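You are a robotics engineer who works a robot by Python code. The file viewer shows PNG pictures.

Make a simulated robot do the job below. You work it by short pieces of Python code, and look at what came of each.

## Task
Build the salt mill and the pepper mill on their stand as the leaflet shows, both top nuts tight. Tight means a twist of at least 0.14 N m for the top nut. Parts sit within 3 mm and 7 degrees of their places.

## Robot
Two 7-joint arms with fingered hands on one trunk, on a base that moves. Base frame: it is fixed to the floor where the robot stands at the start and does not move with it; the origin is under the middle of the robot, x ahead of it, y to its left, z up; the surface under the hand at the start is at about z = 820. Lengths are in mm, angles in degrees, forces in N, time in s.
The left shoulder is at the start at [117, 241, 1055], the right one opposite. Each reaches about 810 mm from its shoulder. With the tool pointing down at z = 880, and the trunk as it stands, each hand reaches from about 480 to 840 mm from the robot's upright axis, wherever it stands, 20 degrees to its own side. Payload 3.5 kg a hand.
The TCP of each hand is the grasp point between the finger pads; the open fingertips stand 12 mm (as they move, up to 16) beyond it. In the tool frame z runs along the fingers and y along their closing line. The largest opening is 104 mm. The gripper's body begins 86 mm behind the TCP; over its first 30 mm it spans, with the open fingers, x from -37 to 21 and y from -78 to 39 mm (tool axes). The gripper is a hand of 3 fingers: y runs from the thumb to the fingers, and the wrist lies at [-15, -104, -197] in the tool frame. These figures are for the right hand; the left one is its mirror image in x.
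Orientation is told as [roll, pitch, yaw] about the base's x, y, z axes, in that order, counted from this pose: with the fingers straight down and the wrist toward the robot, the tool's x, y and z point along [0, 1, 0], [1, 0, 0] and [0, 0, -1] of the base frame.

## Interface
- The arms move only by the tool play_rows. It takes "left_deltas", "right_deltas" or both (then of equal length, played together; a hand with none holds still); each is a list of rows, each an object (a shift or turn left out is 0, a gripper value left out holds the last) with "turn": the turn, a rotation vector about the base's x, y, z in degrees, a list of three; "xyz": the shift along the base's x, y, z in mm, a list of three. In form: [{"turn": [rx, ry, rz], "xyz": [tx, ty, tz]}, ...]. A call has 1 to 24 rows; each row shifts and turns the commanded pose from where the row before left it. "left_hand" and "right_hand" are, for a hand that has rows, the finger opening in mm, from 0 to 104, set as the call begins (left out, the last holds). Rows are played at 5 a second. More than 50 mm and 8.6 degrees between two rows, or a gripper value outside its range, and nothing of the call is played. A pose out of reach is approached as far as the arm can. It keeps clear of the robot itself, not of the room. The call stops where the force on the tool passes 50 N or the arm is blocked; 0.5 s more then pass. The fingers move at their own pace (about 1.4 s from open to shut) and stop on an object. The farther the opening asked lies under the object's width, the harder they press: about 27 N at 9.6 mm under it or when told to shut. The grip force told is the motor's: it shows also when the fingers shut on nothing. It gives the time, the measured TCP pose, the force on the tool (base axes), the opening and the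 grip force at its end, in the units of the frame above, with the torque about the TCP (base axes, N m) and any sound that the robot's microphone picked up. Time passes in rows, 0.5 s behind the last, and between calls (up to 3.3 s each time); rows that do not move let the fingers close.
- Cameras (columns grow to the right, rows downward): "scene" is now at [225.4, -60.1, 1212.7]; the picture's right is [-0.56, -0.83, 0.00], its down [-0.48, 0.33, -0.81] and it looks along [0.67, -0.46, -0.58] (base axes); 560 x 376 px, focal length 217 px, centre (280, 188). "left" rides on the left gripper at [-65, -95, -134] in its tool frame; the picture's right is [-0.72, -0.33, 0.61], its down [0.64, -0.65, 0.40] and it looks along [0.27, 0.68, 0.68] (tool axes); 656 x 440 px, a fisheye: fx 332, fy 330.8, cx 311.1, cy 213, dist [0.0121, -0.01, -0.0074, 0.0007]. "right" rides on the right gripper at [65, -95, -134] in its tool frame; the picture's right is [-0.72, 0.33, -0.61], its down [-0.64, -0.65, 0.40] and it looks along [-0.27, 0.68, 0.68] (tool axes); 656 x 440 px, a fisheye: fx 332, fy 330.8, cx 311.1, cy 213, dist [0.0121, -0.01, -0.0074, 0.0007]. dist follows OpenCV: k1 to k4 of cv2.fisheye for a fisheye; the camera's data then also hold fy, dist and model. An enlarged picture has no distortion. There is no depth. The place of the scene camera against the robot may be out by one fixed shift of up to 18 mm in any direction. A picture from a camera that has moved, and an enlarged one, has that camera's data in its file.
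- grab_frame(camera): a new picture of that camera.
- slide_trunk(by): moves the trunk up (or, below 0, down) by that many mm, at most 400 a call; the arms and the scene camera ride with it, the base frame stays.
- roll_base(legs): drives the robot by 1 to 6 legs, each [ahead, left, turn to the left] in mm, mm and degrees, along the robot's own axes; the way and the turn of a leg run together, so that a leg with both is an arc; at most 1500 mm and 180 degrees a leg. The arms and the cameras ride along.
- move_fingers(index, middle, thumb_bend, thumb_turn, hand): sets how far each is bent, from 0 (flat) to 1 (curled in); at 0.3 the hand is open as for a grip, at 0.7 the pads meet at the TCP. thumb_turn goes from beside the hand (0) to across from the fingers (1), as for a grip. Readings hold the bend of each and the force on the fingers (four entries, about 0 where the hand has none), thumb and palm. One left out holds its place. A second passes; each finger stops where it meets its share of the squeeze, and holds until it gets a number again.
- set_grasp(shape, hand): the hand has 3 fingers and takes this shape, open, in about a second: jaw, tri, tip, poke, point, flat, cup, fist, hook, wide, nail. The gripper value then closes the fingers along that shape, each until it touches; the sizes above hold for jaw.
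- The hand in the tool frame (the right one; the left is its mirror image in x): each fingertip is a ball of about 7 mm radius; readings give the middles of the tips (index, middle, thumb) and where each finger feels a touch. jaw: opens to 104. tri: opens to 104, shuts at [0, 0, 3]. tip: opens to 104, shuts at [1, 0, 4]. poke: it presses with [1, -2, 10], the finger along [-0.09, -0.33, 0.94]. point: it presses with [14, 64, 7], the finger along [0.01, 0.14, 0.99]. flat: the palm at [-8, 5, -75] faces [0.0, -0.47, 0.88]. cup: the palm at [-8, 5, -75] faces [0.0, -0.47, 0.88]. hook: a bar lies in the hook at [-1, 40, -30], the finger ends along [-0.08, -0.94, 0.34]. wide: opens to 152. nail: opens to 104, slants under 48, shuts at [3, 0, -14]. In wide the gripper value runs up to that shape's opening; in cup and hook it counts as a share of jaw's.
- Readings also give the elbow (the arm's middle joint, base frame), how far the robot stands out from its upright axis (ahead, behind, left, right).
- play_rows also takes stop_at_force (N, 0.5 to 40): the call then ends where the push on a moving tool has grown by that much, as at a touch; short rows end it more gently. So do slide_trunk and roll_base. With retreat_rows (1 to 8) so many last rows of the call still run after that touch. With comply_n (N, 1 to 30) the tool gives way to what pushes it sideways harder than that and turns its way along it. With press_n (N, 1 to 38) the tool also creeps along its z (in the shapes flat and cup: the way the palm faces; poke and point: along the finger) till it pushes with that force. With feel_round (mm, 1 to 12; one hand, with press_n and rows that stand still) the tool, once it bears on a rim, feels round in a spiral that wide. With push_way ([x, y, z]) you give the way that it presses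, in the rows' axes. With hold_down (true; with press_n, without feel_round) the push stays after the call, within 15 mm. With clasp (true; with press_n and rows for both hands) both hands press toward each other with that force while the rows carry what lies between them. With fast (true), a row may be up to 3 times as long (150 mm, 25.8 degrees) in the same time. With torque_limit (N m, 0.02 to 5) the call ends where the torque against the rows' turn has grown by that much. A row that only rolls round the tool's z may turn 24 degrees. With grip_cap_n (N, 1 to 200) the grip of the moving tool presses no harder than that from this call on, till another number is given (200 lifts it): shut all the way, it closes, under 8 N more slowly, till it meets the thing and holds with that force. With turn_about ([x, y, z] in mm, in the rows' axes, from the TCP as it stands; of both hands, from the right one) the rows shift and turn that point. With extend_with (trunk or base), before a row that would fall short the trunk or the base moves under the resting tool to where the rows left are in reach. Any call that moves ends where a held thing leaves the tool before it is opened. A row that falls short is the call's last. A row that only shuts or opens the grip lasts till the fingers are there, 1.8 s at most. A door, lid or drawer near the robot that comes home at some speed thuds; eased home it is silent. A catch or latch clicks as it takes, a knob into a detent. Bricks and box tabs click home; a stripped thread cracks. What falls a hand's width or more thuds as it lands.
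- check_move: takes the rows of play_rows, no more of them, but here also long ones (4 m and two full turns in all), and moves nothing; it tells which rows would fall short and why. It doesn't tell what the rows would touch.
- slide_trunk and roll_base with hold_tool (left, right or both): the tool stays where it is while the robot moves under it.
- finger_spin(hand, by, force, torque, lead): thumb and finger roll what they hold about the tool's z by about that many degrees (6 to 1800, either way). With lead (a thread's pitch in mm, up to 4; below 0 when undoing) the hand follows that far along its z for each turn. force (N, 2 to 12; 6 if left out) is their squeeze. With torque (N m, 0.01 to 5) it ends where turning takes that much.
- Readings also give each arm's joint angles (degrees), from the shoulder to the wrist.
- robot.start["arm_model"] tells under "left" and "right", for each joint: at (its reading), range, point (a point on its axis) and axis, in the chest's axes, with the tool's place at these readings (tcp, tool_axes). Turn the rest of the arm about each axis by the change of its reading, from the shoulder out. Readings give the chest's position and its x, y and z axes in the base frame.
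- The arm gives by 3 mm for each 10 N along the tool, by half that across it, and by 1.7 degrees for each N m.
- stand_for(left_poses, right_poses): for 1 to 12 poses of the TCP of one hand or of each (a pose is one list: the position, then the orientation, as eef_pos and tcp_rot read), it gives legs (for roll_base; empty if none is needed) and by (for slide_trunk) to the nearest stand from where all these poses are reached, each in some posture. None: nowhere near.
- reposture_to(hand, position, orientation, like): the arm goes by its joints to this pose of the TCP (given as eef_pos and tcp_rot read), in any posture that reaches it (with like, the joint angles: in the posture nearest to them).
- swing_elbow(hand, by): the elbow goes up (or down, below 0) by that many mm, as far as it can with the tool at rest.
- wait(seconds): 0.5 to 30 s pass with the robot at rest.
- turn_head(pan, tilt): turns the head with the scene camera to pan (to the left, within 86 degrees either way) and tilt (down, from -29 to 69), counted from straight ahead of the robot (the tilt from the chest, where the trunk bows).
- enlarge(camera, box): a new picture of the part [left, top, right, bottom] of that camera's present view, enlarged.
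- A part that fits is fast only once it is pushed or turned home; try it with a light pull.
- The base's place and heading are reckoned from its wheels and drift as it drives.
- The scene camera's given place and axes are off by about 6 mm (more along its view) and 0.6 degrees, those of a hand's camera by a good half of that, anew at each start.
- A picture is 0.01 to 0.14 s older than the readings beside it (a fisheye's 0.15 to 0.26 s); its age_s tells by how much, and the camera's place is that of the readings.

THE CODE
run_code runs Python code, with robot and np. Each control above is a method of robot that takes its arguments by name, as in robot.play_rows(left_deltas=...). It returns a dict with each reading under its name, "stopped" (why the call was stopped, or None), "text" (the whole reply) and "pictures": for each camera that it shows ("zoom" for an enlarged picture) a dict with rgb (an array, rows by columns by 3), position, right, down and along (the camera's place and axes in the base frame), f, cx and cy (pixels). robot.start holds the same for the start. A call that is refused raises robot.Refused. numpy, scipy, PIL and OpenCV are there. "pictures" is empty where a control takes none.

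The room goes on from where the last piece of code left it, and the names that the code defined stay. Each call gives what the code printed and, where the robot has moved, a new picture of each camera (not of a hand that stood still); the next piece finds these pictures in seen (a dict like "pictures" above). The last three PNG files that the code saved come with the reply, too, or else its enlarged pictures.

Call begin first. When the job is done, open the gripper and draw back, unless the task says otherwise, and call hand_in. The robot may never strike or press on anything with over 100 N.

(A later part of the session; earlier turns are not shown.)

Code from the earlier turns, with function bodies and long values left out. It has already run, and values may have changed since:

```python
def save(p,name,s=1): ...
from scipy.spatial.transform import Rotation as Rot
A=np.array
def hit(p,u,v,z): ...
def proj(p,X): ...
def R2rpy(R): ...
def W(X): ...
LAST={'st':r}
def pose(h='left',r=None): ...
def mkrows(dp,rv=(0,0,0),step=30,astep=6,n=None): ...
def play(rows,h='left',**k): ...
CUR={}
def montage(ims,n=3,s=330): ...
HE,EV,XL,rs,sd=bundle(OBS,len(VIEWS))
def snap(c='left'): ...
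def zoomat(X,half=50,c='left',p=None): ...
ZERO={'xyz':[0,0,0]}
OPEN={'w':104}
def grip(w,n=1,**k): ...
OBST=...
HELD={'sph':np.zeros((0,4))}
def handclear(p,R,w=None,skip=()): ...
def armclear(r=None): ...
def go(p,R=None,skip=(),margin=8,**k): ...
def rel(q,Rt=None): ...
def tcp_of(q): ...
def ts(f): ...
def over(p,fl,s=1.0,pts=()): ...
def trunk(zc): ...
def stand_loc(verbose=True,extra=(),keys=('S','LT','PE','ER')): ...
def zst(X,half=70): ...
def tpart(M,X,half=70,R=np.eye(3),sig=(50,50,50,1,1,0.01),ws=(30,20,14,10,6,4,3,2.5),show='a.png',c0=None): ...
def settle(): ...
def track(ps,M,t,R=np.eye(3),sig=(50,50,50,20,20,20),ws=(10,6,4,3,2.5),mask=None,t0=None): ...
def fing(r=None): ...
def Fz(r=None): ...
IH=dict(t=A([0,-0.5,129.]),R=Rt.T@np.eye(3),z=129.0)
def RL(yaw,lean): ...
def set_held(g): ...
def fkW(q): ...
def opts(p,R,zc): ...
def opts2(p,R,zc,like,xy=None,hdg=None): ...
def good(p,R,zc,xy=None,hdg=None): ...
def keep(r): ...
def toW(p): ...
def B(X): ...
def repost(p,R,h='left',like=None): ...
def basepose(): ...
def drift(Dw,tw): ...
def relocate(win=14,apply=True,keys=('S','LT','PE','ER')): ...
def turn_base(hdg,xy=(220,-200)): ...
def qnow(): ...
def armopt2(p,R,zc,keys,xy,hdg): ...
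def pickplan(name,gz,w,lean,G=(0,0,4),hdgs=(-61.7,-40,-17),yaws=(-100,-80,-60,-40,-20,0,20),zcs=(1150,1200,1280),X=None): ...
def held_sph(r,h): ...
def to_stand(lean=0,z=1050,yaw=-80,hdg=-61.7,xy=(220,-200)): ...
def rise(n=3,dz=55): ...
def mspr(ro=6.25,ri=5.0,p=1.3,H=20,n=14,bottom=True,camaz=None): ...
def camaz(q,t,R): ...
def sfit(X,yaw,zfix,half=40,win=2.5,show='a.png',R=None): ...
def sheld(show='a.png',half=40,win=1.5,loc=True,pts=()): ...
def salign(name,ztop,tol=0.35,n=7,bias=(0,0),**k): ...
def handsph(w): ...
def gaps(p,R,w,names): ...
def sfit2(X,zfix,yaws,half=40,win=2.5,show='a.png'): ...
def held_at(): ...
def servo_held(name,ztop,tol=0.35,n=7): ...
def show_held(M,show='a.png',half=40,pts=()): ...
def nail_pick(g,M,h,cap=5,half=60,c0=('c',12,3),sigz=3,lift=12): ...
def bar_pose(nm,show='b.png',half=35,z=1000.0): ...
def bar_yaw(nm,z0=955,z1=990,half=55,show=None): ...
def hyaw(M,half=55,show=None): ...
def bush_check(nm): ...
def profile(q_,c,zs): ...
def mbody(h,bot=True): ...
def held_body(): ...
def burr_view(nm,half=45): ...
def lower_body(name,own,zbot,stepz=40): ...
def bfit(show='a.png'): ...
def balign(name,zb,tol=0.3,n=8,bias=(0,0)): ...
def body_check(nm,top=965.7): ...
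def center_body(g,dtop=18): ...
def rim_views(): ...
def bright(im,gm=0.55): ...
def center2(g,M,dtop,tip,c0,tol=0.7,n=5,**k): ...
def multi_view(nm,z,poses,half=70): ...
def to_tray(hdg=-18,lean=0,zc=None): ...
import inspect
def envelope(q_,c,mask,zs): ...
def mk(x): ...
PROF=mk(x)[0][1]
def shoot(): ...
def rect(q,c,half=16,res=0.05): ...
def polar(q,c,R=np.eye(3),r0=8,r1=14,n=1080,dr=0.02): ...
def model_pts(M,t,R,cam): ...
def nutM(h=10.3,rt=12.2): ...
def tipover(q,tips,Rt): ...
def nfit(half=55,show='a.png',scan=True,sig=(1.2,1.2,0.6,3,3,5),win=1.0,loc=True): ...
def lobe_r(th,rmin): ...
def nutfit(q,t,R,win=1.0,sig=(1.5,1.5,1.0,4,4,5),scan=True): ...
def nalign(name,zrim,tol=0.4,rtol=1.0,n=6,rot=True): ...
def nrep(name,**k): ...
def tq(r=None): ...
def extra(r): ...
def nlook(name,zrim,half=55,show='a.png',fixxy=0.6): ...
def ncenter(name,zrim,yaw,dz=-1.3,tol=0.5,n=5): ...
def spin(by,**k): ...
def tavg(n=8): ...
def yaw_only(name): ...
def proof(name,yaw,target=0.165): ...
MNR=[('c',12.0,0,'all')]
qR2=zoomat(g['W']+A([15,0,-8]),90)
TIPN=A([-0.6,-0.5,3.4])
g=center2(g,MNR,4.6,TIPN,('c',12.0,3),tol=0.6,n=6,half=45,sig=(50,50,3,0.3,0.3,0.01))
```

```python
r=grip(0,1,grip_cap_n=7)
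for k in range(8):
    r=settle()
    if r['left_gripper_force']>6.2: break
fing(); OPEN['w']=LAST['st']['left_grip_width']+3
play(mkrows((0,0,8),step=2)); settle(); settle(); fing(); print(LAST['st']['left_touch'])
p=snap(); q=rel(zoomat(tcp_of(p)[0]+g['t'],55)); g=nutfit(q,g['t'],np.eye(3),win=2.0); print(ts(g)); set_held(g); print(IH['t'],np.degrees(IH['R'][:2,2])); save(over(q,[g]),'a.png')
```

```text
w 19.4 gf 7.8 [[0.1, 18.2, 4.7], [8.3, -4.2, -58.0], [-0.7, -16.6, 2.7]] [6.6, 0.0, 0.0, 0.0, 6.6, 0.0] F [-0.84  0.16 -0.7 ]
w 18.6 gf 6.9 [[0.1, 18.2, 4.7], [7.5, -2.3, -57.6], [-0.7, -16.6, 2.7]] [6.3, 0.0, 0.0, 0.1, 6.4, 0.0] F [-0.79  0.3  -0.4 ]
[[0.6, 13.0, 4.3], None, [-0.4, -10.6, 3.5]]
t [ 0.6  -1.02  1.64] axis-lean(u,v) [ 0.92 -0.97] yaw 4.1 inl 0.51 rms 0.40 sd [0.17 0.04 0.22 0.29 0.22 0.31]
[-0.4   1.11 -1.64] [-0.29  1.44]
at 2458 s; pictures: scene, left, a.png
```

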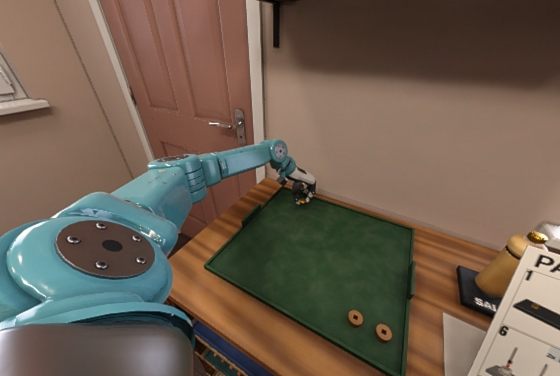

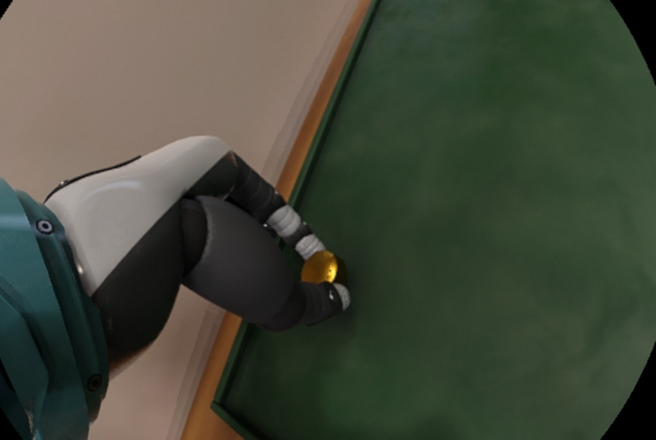

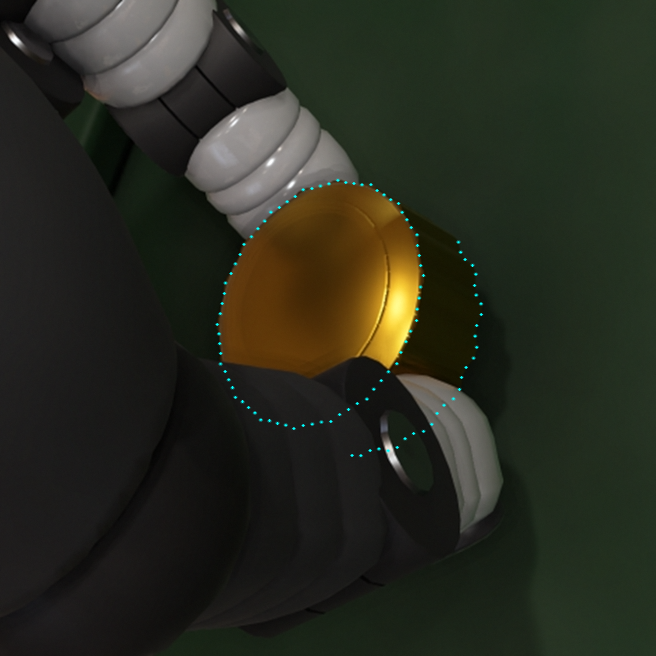

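```python
OBST.pop('nut2'); HELD['sph']=A([[0,0,5,13.5]])
r=play(mkrows((0,0,30),step=6),stop_at_force=3); go((870,70,960),RL(-45,0),step=14); print(qnow(),armclear())
to_stand(0,z=1056,yaw=-80)
go((865,-390,1056),RL(-80,0),step=15); trunk(1190); print(pose()[0],qnow(),armclear())
g=nfit(); print(ts(g),IH['t'],np.degrees(IH['R'][:2,2]))
go((879,-560,1056),RL(-65,0),step=14); print(qnow(),armclear())
```

```text
[ 50.8  89.4 -42.8  89.2 104.8 -54.5 -25.5] (np.float64(205.45606272979452), 'shelf')
q [ 66.  120.4 -55.3 111.9 122.6 -55.  -27.5]
base (array([ 221.78, -202.31,    0.  ]), np.float64(-62.58657328976764)) None
relocate ['S', 'LT', 'PE', 'ER'] seen-true [-1.54  2.9   0.  ] fix [ 2.2  -1.6  -0.12]
loc ['S', 'LT', 'PE', 'ER'] dx [-0.14  0.06 -0.16  0.   -0.    0.01] maxres 0.25 TCP [ 835.1  -275.7  1055.76] [  0.08  -0.01 -81.33]
w 19.7 gf 6.9 [[0.1, 18.2, 4.7], [7.5, -2.3, -57.6], [0.0, -15.7, 2.8]] [6.6, 0.0, 0.0, 0.1, 6.5, 0.0] F [ 0.25  0.66 -0.6 ]
[ 863.93 -388.51 1055.5 ] [ 51.2  93.2 -32.9 100.2  99.7 -63.   -9.5] (np.float64(107.52177196057823), 'shelf')
t [ 864.15 -387.85 1058.49] axis-lean(u,v) [ 0.96 -1.24] yaw -36.0 inl 0.53 rms 0.41 sd [0.1  0.12 0.19 0.24 0.18 0.31] [-0.1   0.5  -2.08] [0.97 1.42]
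[ 75.9  51.9 -38.2  76.3  60.3 -81.6   8.4] (np.float64(64.90484525182933), 'leaf')
at 2475 s; pictures: scene, right, left, a.png
```

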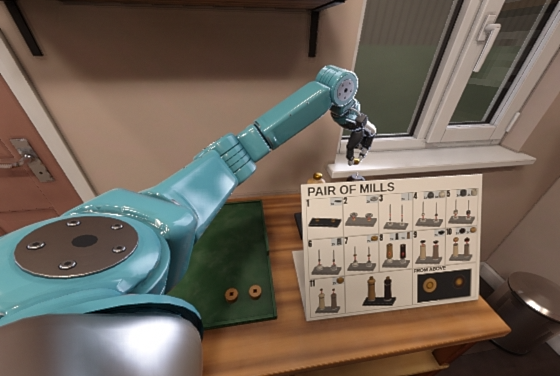

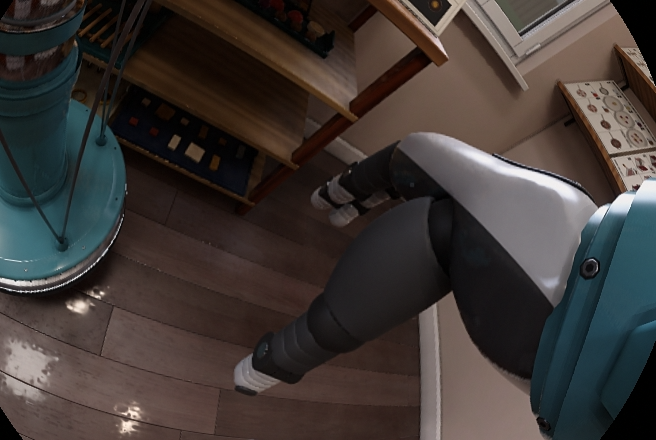

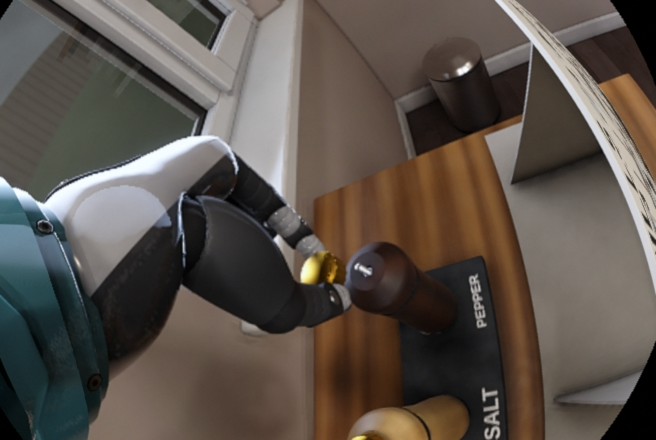

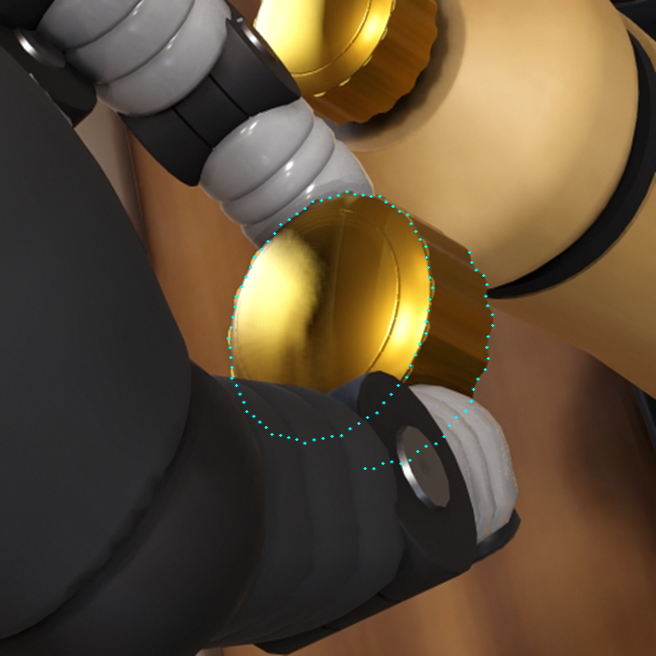

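```python
keep(robot.swing_elbow(hand='left',by=45)); print(qnow(),armclear())
go((879,-577,1046),RL(-60,0),step=8,skip=('bP',)); print(qnow(),armclear())
g=nalign('tP',1016+14+3); fing(); print(qnow(),armclear())
```

```text
[ 89.7  58.2 -63.6  75.8  72.8 -71.3  12.8] (np.float64(94.09645215907034), 'leaf')
[ 91.1  56.  -67.1  75.   69.1 -70.4  20.3] (np.float64(83.3716992712414), 'leaf')
  bottom err [ 0.34  1.59 15.87] rot [-0.8  -1.65  0.  ] inl 0.57 F [ 0.13 -0.05 -0.1 ] ih [-0.07  0.46 -2.2 ]
  bottom err [-1.22  0.19  0.03] rot [ 0.18 -0.04 -0.  ] inl 0.51 F [-1.03 -0.14 -0.7 ] ih [-0.1   0.33 -2.34]
  bottom err [0.43 0.47 0.9 ] rot [1.02 0.76 0.  ] inl 0.56 F [-0.2  -0.53 -1.7 ] ih [ 0.61  0.14 -2.15]
  bottom err [-0.62 -0.2  -0.9 ] rot [0.16 0.25 0.  ] inl 0.55 F [ 0.47 -0.55 -0.2 ] ih [ 0.06 -0.1  -2.3 ]
  bottom err [-0.27 -0.03 -0.04] rot [0.18 0.19 0.  ] inl 0.54 F [-0.26  0.32  0.3 ] ih [ 0.04 -0.11 -2.29]
w 19.6 gf 7.4 [[-0.7, 16.8, 4.4], [7.5, -2.3, -57.6], [0.2, -17.4, 2.3]] [6.3, 0.0, 0.0, 0.0, 6.4, 0.1] F [-0.26  0.32  0.3 ]
[ 89.   56.4 -67.5  76.6  67.  -68.2  21.8] (np.float64(72.97138694387957), 'leaf')
at 2484 s; pictures: scene, left, a.png
```

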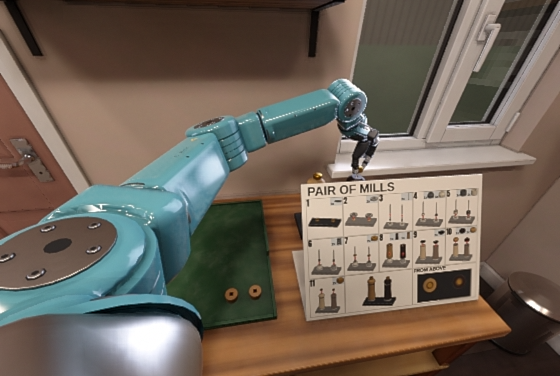

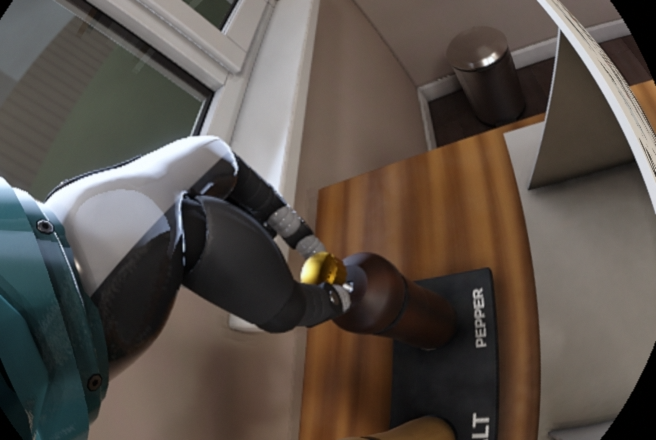

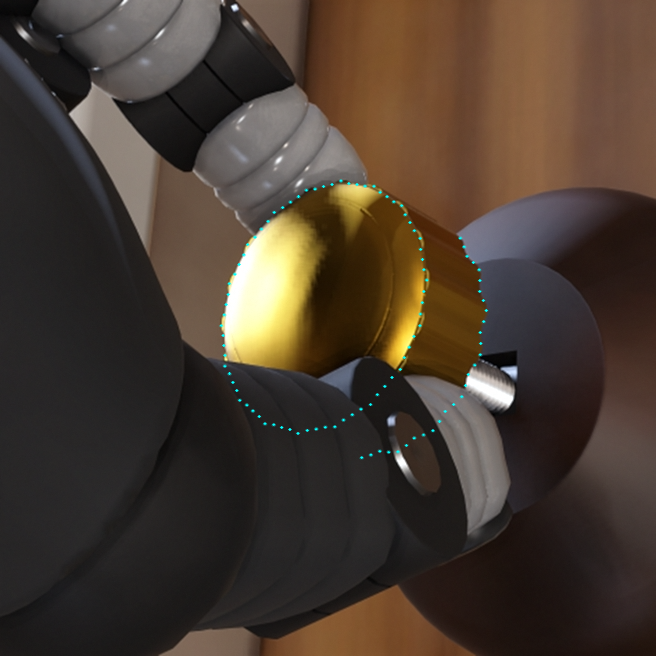

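```python
r=play(mkrows((0,0,-14),step=0.6),stop_at_force=1.8); r=keep(robot.wait(seconds=1.0)); g=nrep('tP')
if g['t'][2]<1022.5:
    r=keep(robot.play_rows(left_deltas=[ZERO]*8,press_n=2)); print(r['left_mean force'],extra(r)); g=nrep('tP')
fing(); print(armclear())
```

```text
!! stopped in row 24 (left hand): the force on the tool changed by as much as was asked; the commanded pose now lies on the row's line, as far along as the tool got []
bottom [   0.45   -0.23 1006.61] lean [-0.1  -0.68] yaw -14.9 inl 0.56 F [ 0.51  0.56 -0.2 ] ih [-0.21  0.25 -2.1 ] TCP [ 879.43 -577.08 1018.51]
[0.03, 0.08, 1.63] ["left joints allow a turn about the tool's z of: [50.0, -100.0]"]
bottom [   0.53    0.33 1006.36] lean [-0.11 -0.23] yaw -15.0 inl 0.55 F [-0.74  0.65  2.4 ] ih [-0.08  0.46 -2.46] TCP [ 879.29 -576.3  1017.9 ]
w 20.4 gf 6.5 [[-0.7, 16.8, 4.4], [7.5, -2.3, -57.6], [0.2, -17.4, 2.3]] [7.0, 0.0, 0.0, 0.1, 7.1, 0.1] F [-0.74  0.65  2.4 ]
(np.float64(66.40955924008298), 'leaf')
at 2492 s; pictures: scene, left, a.png
```

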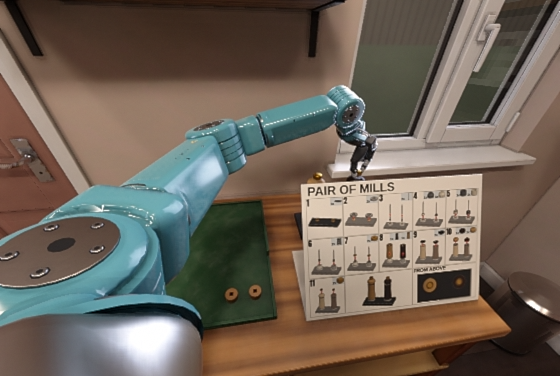

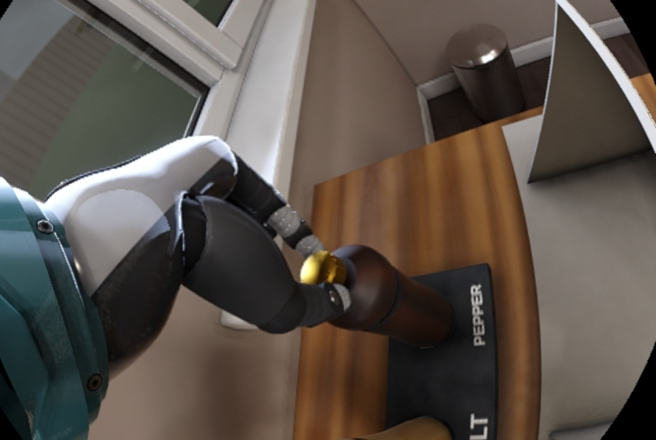

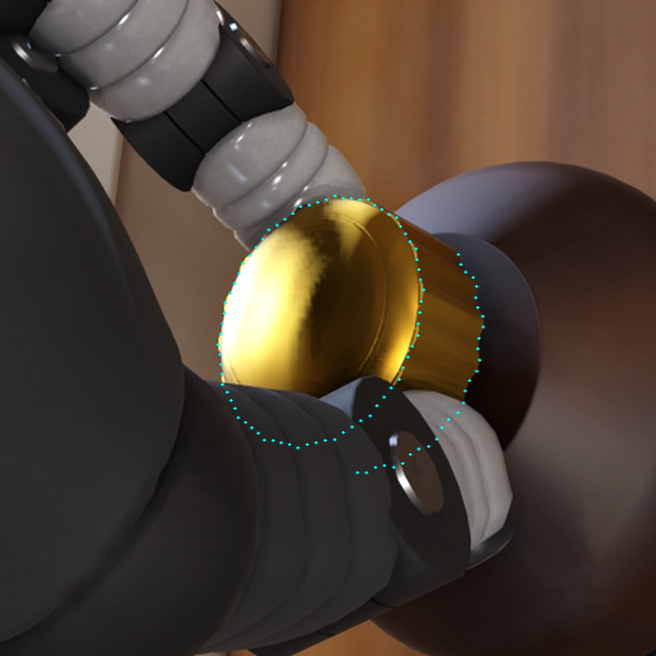

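```python
r=keep(robot.play_rows(left_deltas=mkrows((0,0,0),(0,0,-35),n=12),press_n=2,torque_limit=0.12)); print(r['stopped'],r['left_ft_torque'],extra(r)); settle()
g=nrep('tP',show=None); grip(34,3); settle(); HELD['sph']=np.zeros((0,4))
g=nlook('tP',1020.3,show=None)
XL['nP']=A([879.2,-576.9,1016])
ncenter('nP',g['t'][2],-70); g=nlook('nP',g['t'][2]); print(qnow(),armclear())
```

```text
None [-0.03, -0.03, 0.01] ["left joints allow a turn about the tool's z of: [20.0, -130.0]"]
bottom [   0.17    0.03 1006.8 ] lean [ 1.24 -0.88] yaw -50.5 inl 0.57 F [-0.13  0.05  1.9 ] ih [ 0.16 -0.09 -2.85] TCP [ 879.24 -577.3  1017.95]
nut rim [   0.74    0.04 1020.47] lean [ 0.26 -1.2 ] yaw -9.6 inl 0.60 in tool [ 0.07 -0.18 -3.42] rpy [  0.78  -0.7  -95.07]
  tcp err [-0.19 -0.02 -2.15] rot [ 0.6   0.88 25.06]
  tcp err [-0.13 -0.01  0.43] rot [0.05 0.16 0.27]
nut rim [   0.1    -0.24 1020.74] lean [ 1.27 -0.47] yaw -9.6 inl 0.67 in tool [-0.37 -0.11 -1.14] rpy [  0.13  -0.1  -70.27]
[ 85.9  55.7 -63.4  71.7  74.3 -66.2   5.8] (np.float64(70.46424148684693), 'leaf')
at 2501 s; pictures: scene, left, a.png
```

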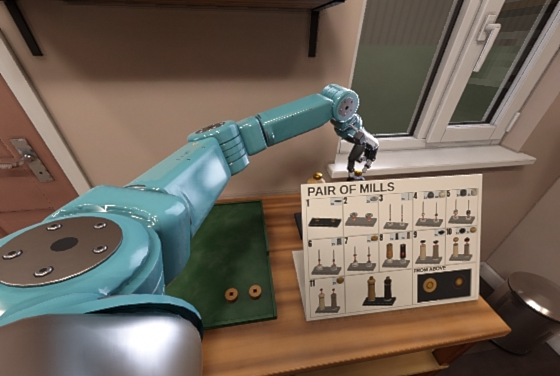

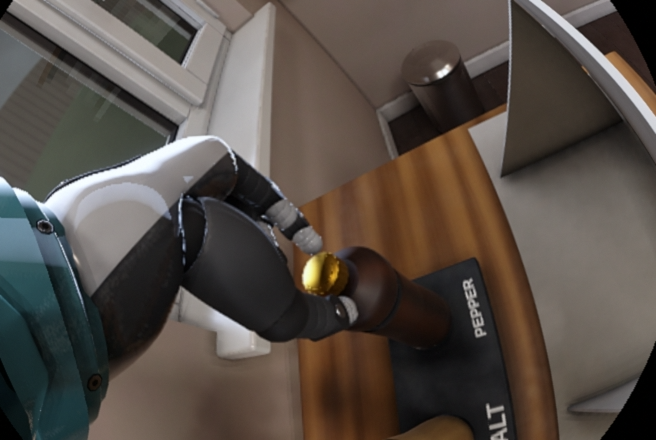

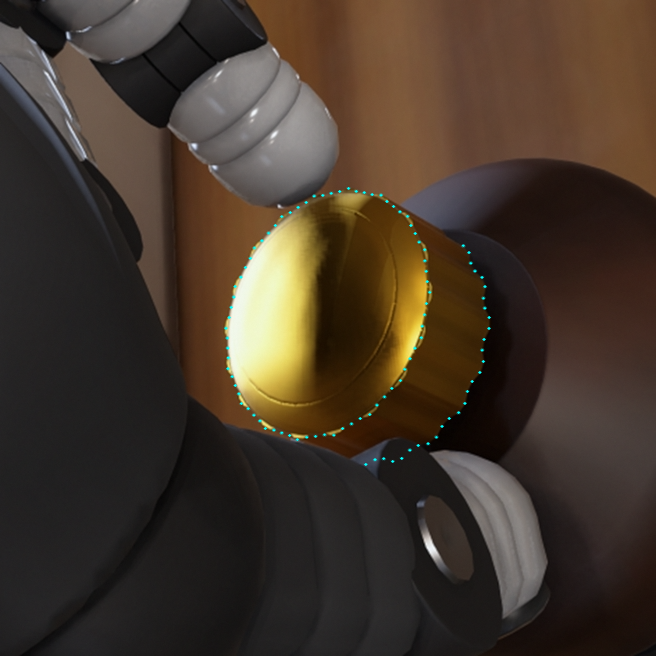

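```python
r=spin(400,force=6,lead=1.5,torque=0.08); g=nlook('nP',1019.0)
```

```text
None ['fingers rolled: 398.0', 'strokes: 11'] ['t: 2526.1', 'left_force: [0.8, 0.9, -0.7]', 'left_ft_torque: [-0.01, 0.01, 0.01]', 'left_grip_width: 29.5', 'left_gripper_force: 0.3']
nut rim [   1.21   -0.08 1019.37] lean [ 0.31 -0.41] yaw -2.1 inl 0.68 in tool [ 0.35  0.72 -1.41] rpy [  0.04  -0.2  -69.79]
at 2526 s; pictures: scene, left, a.png
```

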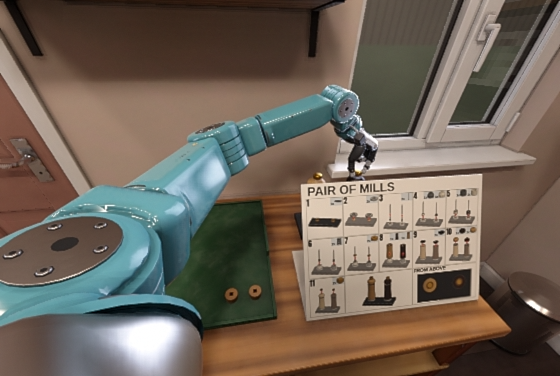

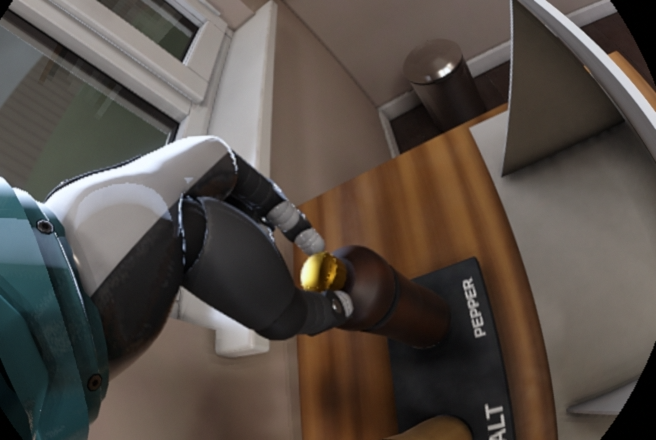

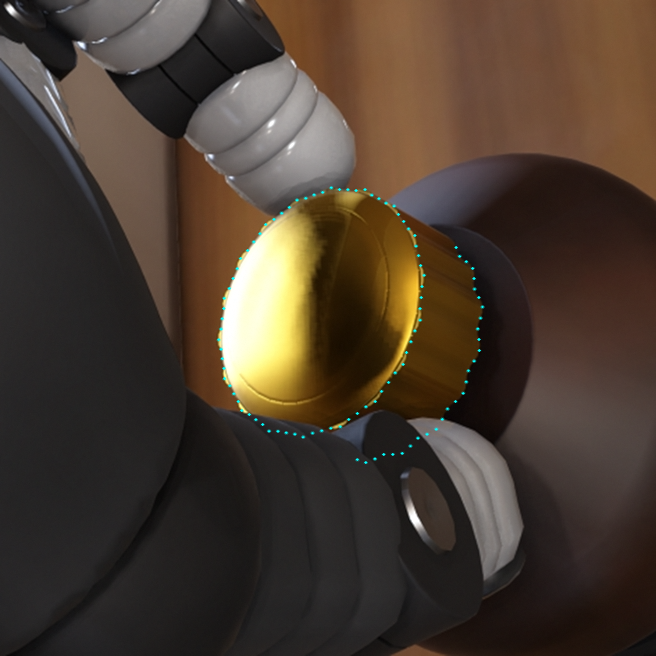

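```python
r=spin(400,force=6,lead=1.2,torque=0.08); g=nlook('nP',1018.0,show=None)
r=spin(400,force=6,lead=1.0,torque=0.08); g=nlook('nP',1017.0)
```

```text
None ['fingers rolled: 401.0', 'strokes: 12'] ['t: 2552.6', 'left_force: [-0.3, 0.2, -0.2]', 'left_ft_torque: [-0.02, -0.02, -0.01]', 'left_grip_width: 27.1', 'left_gripper_force: 0.1']
nut rim [   0.52    0.26 1018.09] lean [ 0.03 -0.1 ] yaw 4.6 inl 0.66 in tool [ 0.58 -0.14 -1.66] rpy [  0.17  -0.12 -69.8 ]
None ['fingers rolled: 400.0', 'strokes: 11'] ['t: 2577.1', 'left_force: [0.5, -1.2, -0.1]', 'left_ft_torque: [0.0, -0.02, -0.02]', 'left_grip_width: 25.2', 'left_gripper_force: 0.1']
nut rim [   0.49    0.98 1017.4 ] lean [ 0.43 -0.71] yaw 1.6 inl 0.62 in tool [ 0.91 -0.82 -1.5 ] rpy [  0.16  -0.09 -69.78]
at 2577 s; pictures: scene, left, a.png
```

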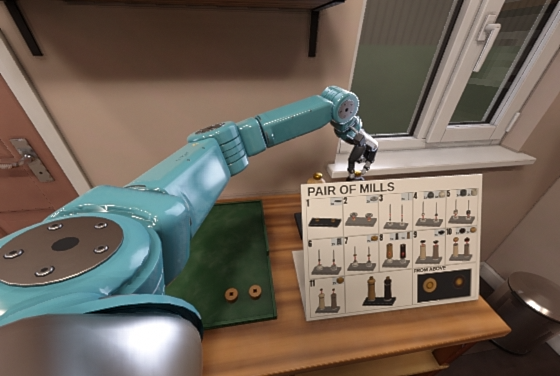

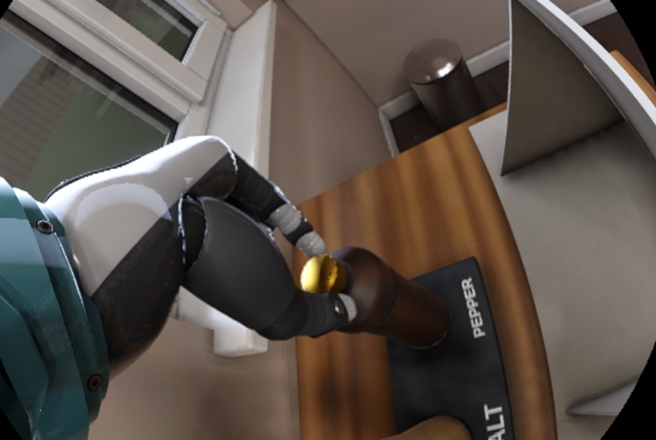

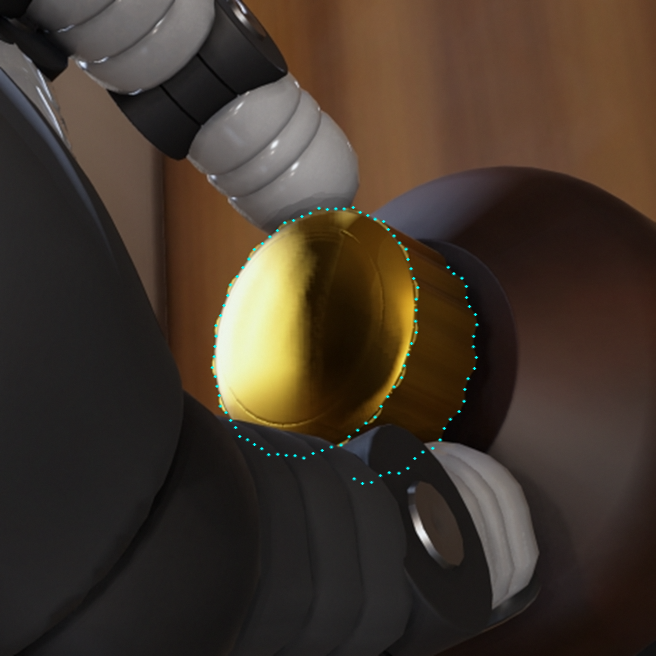

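```python
XL['nP']=A([879.6,-576.5,1016]); grip(34,2); ncenter('nP',1017.0,-70,dz=-1.3,n=4)
r=spin(360,force=6,lead=0.5,torque=0.08); g=nlook('nP',1016.5)
```

```text
tcp err [-1.08 -0.33  0.21] rot [ 0.03  0.18 -0.21]
  tcp err [-0.1  -0.51  0.27] rot [ 0.04  0.17 -0.21]
  tcp err [0.28 0.71 0.43] rot [ 0.08  0.1  -0.22]
  tcp err [ 0.16  0.93 -0.57] rot [ 0.14  0.15 -0.22]
None ['fingers rolled: 359.0', 'strokes: 8'] ['t: 2601.3', 'left_force: [-1.3, 0.9, -0.5]', 'left_ft_torque: [0.01, -0.01, 0.01]', 'left_grip_width: 27.0', 'left_gripper_force: 0.0']
nut rim [   0.27    0.53 1017.19] lean [0.01 0.09] yaw 0.5 inl 0.69 in tool [ 0.14 -0.74 -2.65] rpy [  0.19  -0.18 -69.78]
at 2601 s; pictures: scene, a.png
```

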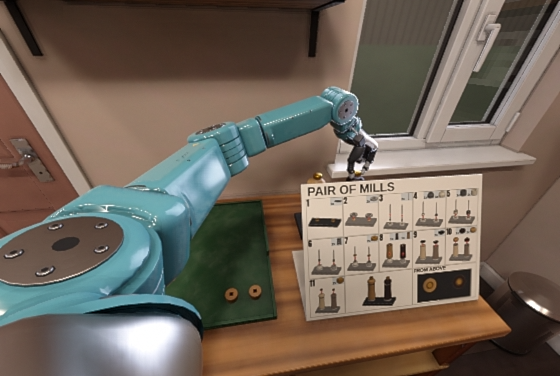

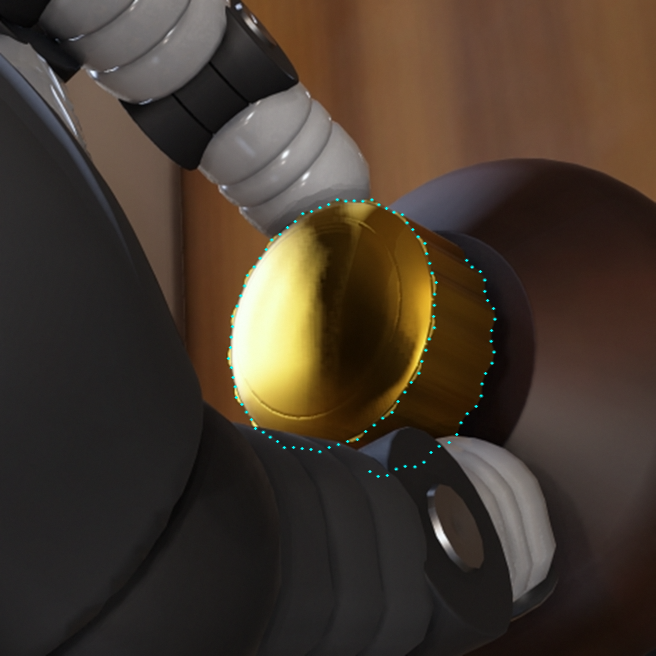

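```python
grip(34,2); ncenter('nP',1016.6,-55,dz=-1.2,n=4); print(qnow(),armclear()); T0=tavg(6); y0=yaw_only('nP')
grip(0,1,grip_cap_n=26); settle(); settle(); fing(); tavg(4)
r=keep(robot.play_rows(left_deltas=mkrows((0,0,0),(0,0,-20),n=22),torque_limit=0.12)); print(r['stopped'],r['left_tcp_rot'],extra(r)); T=tavg(8); fing()
g=nlook('nP',1016.6)
```

```text
tcp err [-0.3  -0.27 -0.7 ] rot [ 0.09  0.26 14.78]
  tcp err [ 0.08  0.03 -0.16] rot [-0.07 -0.42  0.19]
[ 85.8  55.5 -64.9  76.3  63.7 -69.5  26.9] (np.float64(61.79182478075504), 'leaf')
Tz 0.008 +- 0.009 Txy [-0.01  0.01] F [ 0.39  0.03 -0.23]
nut rim [   0.58    0.52 1016.49] lean [ 0.02 -0.12] yaw 0.7 inl 0.71 in tool [ 0.1  -0.37 -1.05] rpy [ -0.31   0.3  -55.17]
w 21.5 gf 11.5 [[0.4, 16.5, 2.2], [7.7, -2.5, -59.2], [-0.9, -15.3, 2.2]] [9.7, 0.1, 0.0, 0.0, 9.2, 0.1] F [ 0.57 -0.29 -0.8 ]
Tz -0.007 +- 0.021 Txy [-0.01 -0.01] F [-0.11 -0.24  0.32]
stopped in row 11 (left hand): the held thing left the tool; the commanded pose is now the measured one [ -0.2    0.4  -88.91] ["left joints allow a turn about the tool's z of: [50.0, -100.0]", 'stopped in row 11 (left hand): the held thing left the tool; the commanded pose is now the measured one']
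Tz 0.007 +- 0.005 Txy [-0.01  0.01] F [-2.62 -0.19  0.2 ]
w 0.1 gf 26.3 [[-1.9, 3.9, 3.7], [9.2, -1.9, -59.0], [1.8, -2.4, 2.2]] [0.0, 0.1, 0.0, 0.0, 0.0, 0.0] F [-2.2  -0.23  0.6 ]
nut rim [   0.4     0.43 1017.32] lean [-2.11  1.56] yaw 5.0 inl 0.24 in tool [ 0.36 -0.22 -1.63] rpy [ -0.33   0.46 -64.02]
at 2620 s; pictures: scene, left, a.png
```

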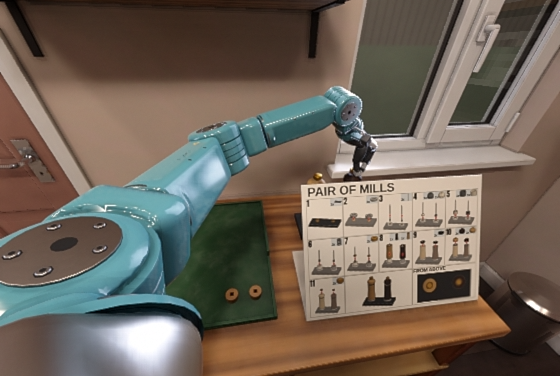

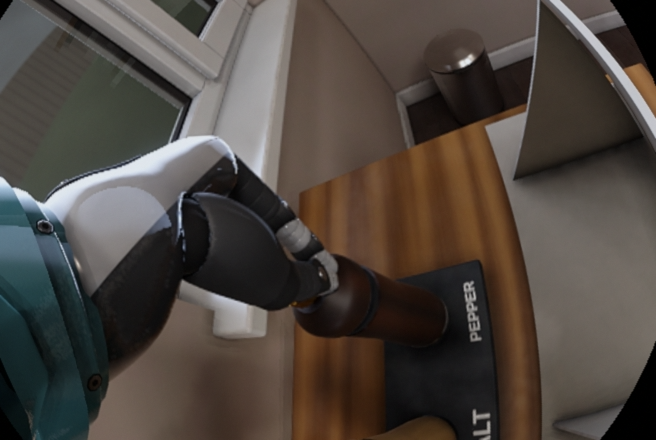

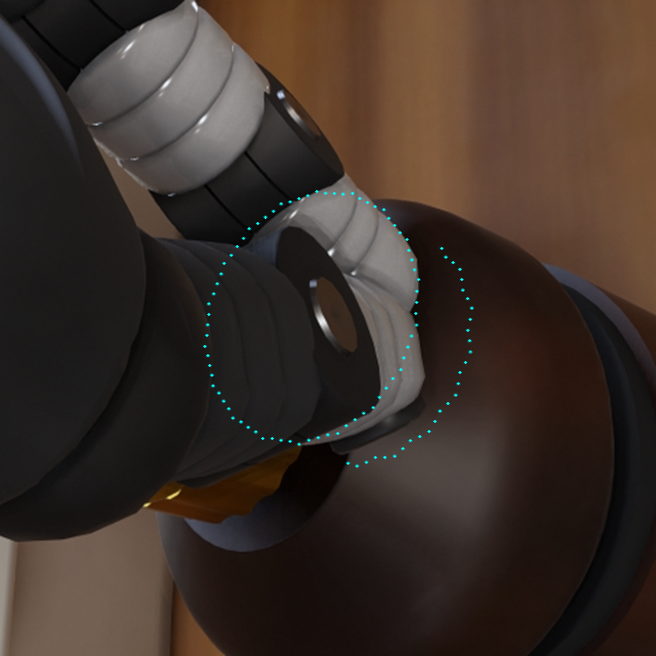

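```python
stand_loc()
q1=zst(A([885,-574,930]),120); q2=zst(A([*XL['pep'][:2],850]),50)
save(bright(q1['rgb'],0.7),'a.png'); save(bright(q2['rgb'],0.6),'b.png')
ps=toW(robot.grab_frame(camera='scene')['pictures']['scene']); u,v=proj(ps,pose()[0]); z1=robot.enlarge(camera='scene',box=[u-45,v-35,u+45,v+25])['pictures']['zoom']; save(z1,'c.png')
best=None
for d in (8,12,16,20):
    t0=A([879.8+0.9*d,-576.4+0.44*d,1002.4]); ax=A([0.9*d,0.44*d,160]); ax/=np.linalg.norm(ax); R0=Rot.align_vectors([ax],[[0,0,1]])[0].as_matrix()
    gg=track(q1,[('rev',PROF)],t0,R0,sig=(4,4,1,1,1,0.01),ws=(12,8,6,4,3)); print(d,ts(gg))
```

```text
loc ['LT', 'PE', 'ER'] dx [ 0.5  -0.13 -1.57 -0.03  0.06 -0.01] maxres 0.09 TCP [ 879.76 -576.41 1015.69] [ -0.33   0.46 -64.02]
8 t [ 889.54 -571.27 1002.44] axis-lean(u,v) [1.62 1.62] yaw -0.0 inl 0.34 rms 0.47 sd [0.32 0.31 0.59 0.85 0.75 0.01]
12 t [ 891.63 -571.44 1001.78] axis-lean(u,v) [3.76 2.03] yaw -0.0 inl 0.33 rms 0.43 sd [0.31 0.31 0.56 0.83 0.72 0.01]
16 t [ 895.31 -572.01 1001.93] axis-lean(u,v) [5.28 2.91] yaw -0.0 inl 0.40 rms 0.40 sd [0.29 0.29 0.53 0.79 0.67 0.01]
20 t [ 896.51 -572.3  1002.66] axis-lean(u,v) [5.63 2.5 ] yaw 0.0 inl 0.54 rms 0.42 sd [0.26 0.27 0.47 0.72 0.64 0.01]
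at 2620 s; pictures: a.png, b.png, c.png
```

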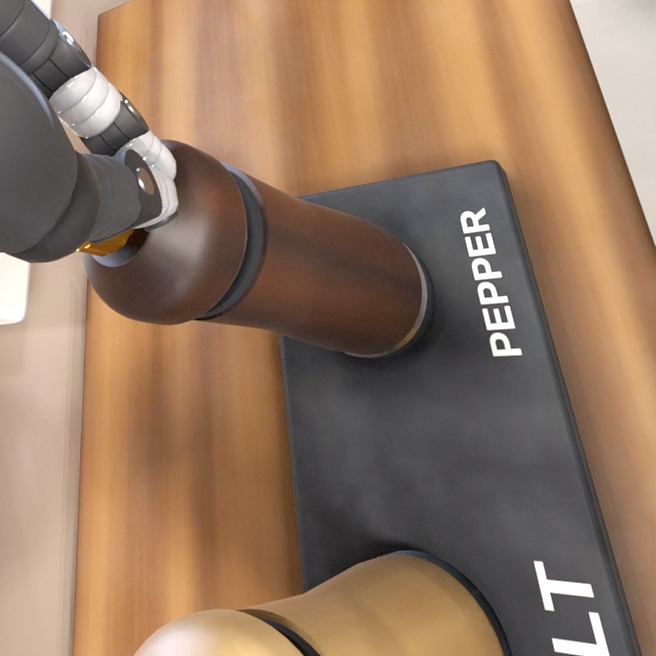

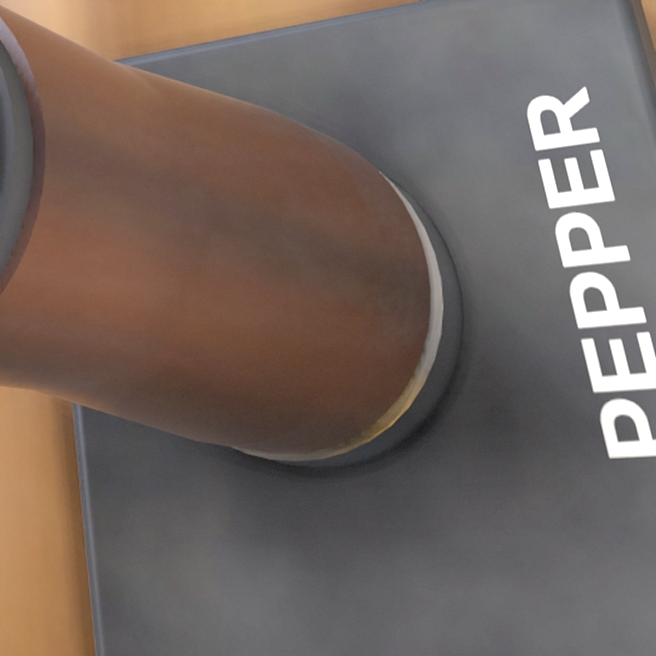

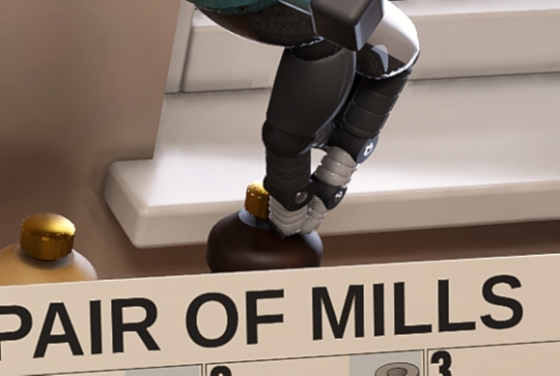

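```python
d=A([-0.97,-0.24,0])
for k in range(3):
    r=play(mkrows(d*8,n=12)); r=keep(robot.wait(seconds=0.8)); stand_loc(False); print(CUR['pt'],W(r['left_mean force']),extra(r))
q1=zst(A([880,-576,930]),120); save(bright(q1['rgb'],0.7),'a.png')
gg=track(q1,[('rev',PROF)],A([880,-576.4,1002.4]),np.eye(3),sig=(4,4,1,1,1,0.01),ws=(12,8,6,4,3)); print(ts(gg))
```

```text
[ 871.97 -579.03 1015.26] [-0.37 -0.16 -0.17] []
[ 864.14 -581.18 1015.29] [-0.21  0.1   0.23] []
[ 857.47 -583.33 1014.82] [ 0.04 -0.16 -0.11] []
t [ 881.87 -576.27 1002.41] axis-lean(u,v) [-1.04  0.71] yaw 0.0 inl 0.57 rms 0.27 sd [0.29 0.26 0.49 0.73 0.7  0.01]
at 2630 s; pictures: scene, left, a.png
```

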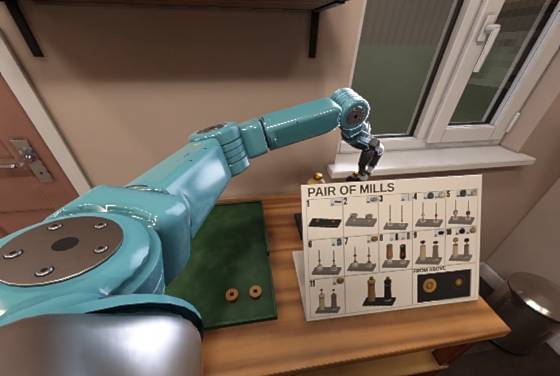

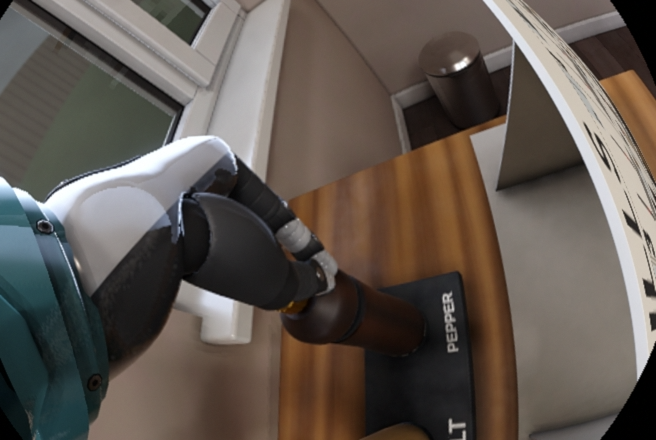

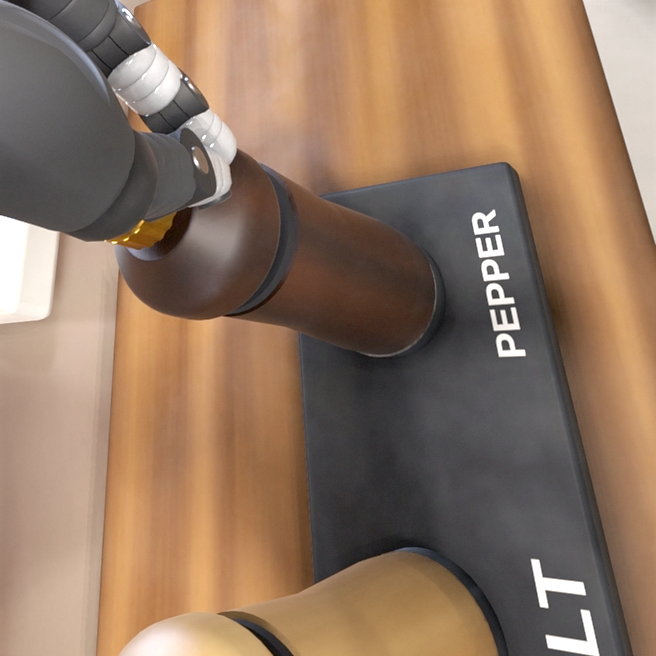

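```python
r=play(mkrows((-4,-1,36),step=4),stop_at_force=3); grip(40,3,grip_cap_n=10); OBST['shP']=(881,-576.4,12.6,1021)
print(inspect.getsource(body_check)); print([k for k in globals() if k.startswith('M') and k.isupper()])
VP=[]
for P_,yw in (((880,-600,1052),-65),((900,-545,1052),-55),((890,-560,1052),-98),((860,-520,1052),-85)):
    go(P_,RL(yw,0),step=10); settle(); stand_loc(False); VP.append(dict(top=zst(A([880,-576,995]),65),foot=zst(A([880,-576,855]),45),all=zst(A([880,-576,930]),115))); print(armclear())
save(montage([bright(v['top']['rgb'],0.7) for v in VP],2,656),'a.png'); save(montage([bright(v['foot']['rgb'],0.6) for v in VP],2,656),'b.png')
```

```text
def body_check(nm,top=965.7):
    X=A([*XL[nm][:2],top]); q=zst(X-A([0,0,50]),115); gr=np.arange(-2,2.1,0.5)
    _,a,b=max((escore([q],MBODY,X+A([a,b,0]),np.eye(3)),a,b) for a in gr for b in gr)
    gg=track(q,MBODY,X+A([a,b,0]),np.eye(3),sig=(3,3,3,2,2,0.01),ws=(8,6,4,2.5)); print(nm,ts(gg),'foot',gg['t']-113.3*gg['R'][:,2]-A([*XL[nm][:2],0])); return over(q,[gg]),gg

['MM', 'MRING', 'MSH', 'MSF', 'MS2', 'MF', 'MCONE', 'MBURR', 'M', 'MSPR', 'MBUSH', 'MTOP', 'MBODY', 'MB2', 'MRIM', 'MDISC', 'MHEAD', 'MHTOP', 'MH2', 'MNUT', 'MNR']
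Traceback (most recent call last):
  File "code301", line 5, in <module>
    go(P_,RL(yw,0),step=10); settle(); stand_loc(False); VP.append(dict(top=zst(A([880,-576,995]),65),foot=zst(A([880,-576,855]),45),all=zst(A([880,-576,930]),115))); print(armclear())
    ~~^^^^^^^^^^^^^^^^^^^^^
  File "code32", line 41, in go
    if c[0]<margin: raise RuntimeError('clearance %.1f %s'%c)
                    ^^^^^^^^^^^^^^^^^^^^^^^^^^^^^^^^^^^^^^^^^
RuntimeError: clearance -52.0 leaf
at 2634 s; pictures: scene, left
```

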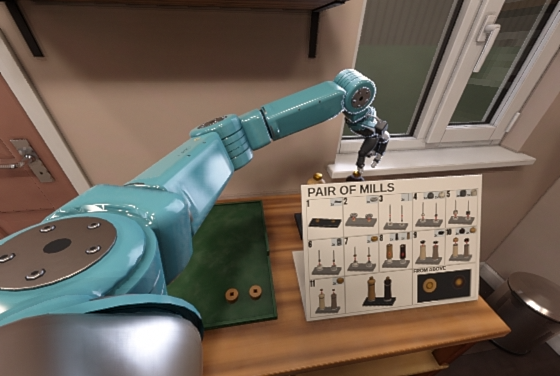

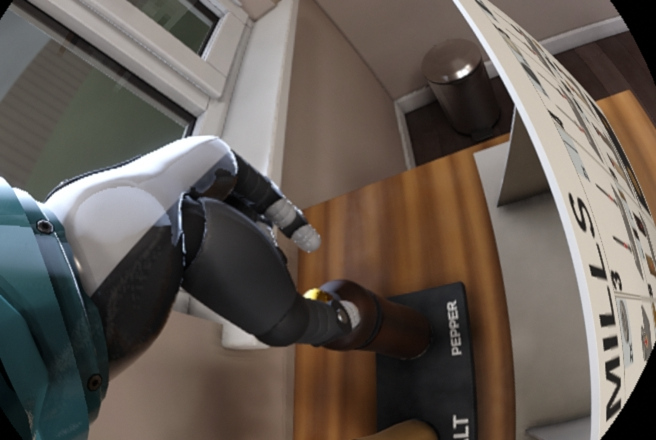

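```python
p,R=pose(); print(p,R2rpy(R),handclear(p,R),handclear(A([880,-600,1052]),RL(-65,0)),OPEN,HELD); print(RL(-65,0))
```

```text
[ 853.61 -583.91 1051.4 ] [ -0.2    0.4  -63.91] (np.float64(-52.0), 'leaf') (np.float64(-52.0), 'leaf') {'w': 40, 'shape': 'tip'} {'sph': array([], shape=(0, 4), dtype=float64)}
[[ 0.42  0.9   0.1 ]
 [-0.9   0.42 -0.08]
 [-0.11 -0.05  0.99]]
at 2634 s; pictures: none, as the robot has not moved
```

```python
R0=A([[0,1,0],[1,0,0],[0,0,-1.]]); print(RL(-65,0)); p,R=pose(); print(p,R2rpy(R),handclear(p,R))
import types,dis
used=set()
def names(co):
    s={i.argval for i in dis.get_instructions(co) if i.opname=='LOAD_GLOBAL'}
    for c in co.co_consts:
        if isinstance(c,types.CodeType): s|=names(c)
    return s
G=globals()
for k,f in list(G.items()):
    if isinstance(f,types.FunctionType) and f.__globals__ is G: used|=names(f.__code__)
print({k:(type(G[k]).__name__,getattr(G[k],'shape','')) for k in sorted(used) if k in G and not callable(G[k]) and not isinstance(G[k],types.ModuleType)})
```

```text
[[ 0.91  0.42  0.  ]
 [ 0.42 -0.91  0.  ]
 [ 0.    0.   -1.  ]]
[ 853.61 -583.91 1051.4 ] [ -0.2    0.4  -63.91] (np.float64(28.222805084603543), 'shP')
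{'AM': ('dict', ''), 'CP': ('ndarray', (3,)), 'CR': ('ndarray', (3, 3)), 'CUR': ('dict', ''), 'DR': ('dict', ''), 'E': ('list', ''), 'E0': ('ndarray', (3,)), 'F0': ('ndarray', (3,)), 'HE': ('ndarray', (6,)), 'HELD': ('dict', ''), 'IH': ('dict', ''), 'LAST': ('dict', ''), 'LB': ('ndarray', (3,)), 'LD': ('ndarray', (3,)), 'LET': ('dict', ''), 'LL': ('float64', ()), 'LM': ('dict', ''), 'MBODY': ('list', ''), 'MM': ('dict', ''), 'MNUT': ('list', ''), 'MSPR': ('list', ''), 'MTOP': ('list', ''), 'OBS': ('list', ''), 'OBST': ('dict', ''), 'OPEN': ('dict', ''), 'P0': ('ndarray', (7, 2)), 'PIXOFF': ('float32', ()), 'PSI': ('ndarray', (60,)), 'PW': ('dict', ''), 'R0': ('ndarray', (3, 3)), 'RG': ('ndarray', (7, 2)), 'RT0': ('ndarray', (3, 3)), 'RW': ('ndarray', (3, 3)), 'SG': ('dict', ''), 'SH': ('ndarray', (3,)), 'SHV': ('list', ''), 'SV': ('list', ''), 'TIPZ': ('float', ''), 'TM': ('dict', ''), 'TM2': ('dict', ''), 'V': ('dict', ''), 'VIEWS': ('list', ''), 'VT': ('dict', ''), 'WT': ('ndarray', (3,)), 'XL': ('dict', ''), 'ZERO': ('dict', ''), 'd4': ('ndarray', (600,)), 'kbh': ('dict', ''), 'kbod': ('dict', ''), 'q4s': ('ndarray', (600,)), 'robot': ('Robot', <function Robot.__getattr__.<locals>.call at 0x7f2171a5a340>), 's': ('OptimizeResult', ''), 'views': ('list', '')}
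at 2634 s; pictures: none, as the robot has not moved
```

```python
VP=[]
for P_,yw in (((885,-600,1052),-65),((905,-545,1052),-55),((890,-560,1052),-95),((860,-500,1052),-85)):
    go(P_,RL(yw,0),step=10); settle(); stand_loc(False); VP.append(dict(top=zst(A([880,-576,995]),65),foot=zst(A([880,-576,855]),45),all=zst(A([880,-576,930]),115))); print(armclear())
save(montage([bright(v_['top']['rgb'],0.7) for v_ in VP],2,656),'a.png'); save(montage([bright(v_['foot']['rgb'],0.6) for v_ in VP],2,656),'b.png')
```

```text
(np.float64(72.51687887445706), 'leaf')
(np.float64(95.70693253738378), 'leaf')
(np.float64(89.1425156137289), 'leaf')
(np.float64(112.38081154529391), 'shelf')
at 2644 s; pictures: scene, left, a.png, b.png
```

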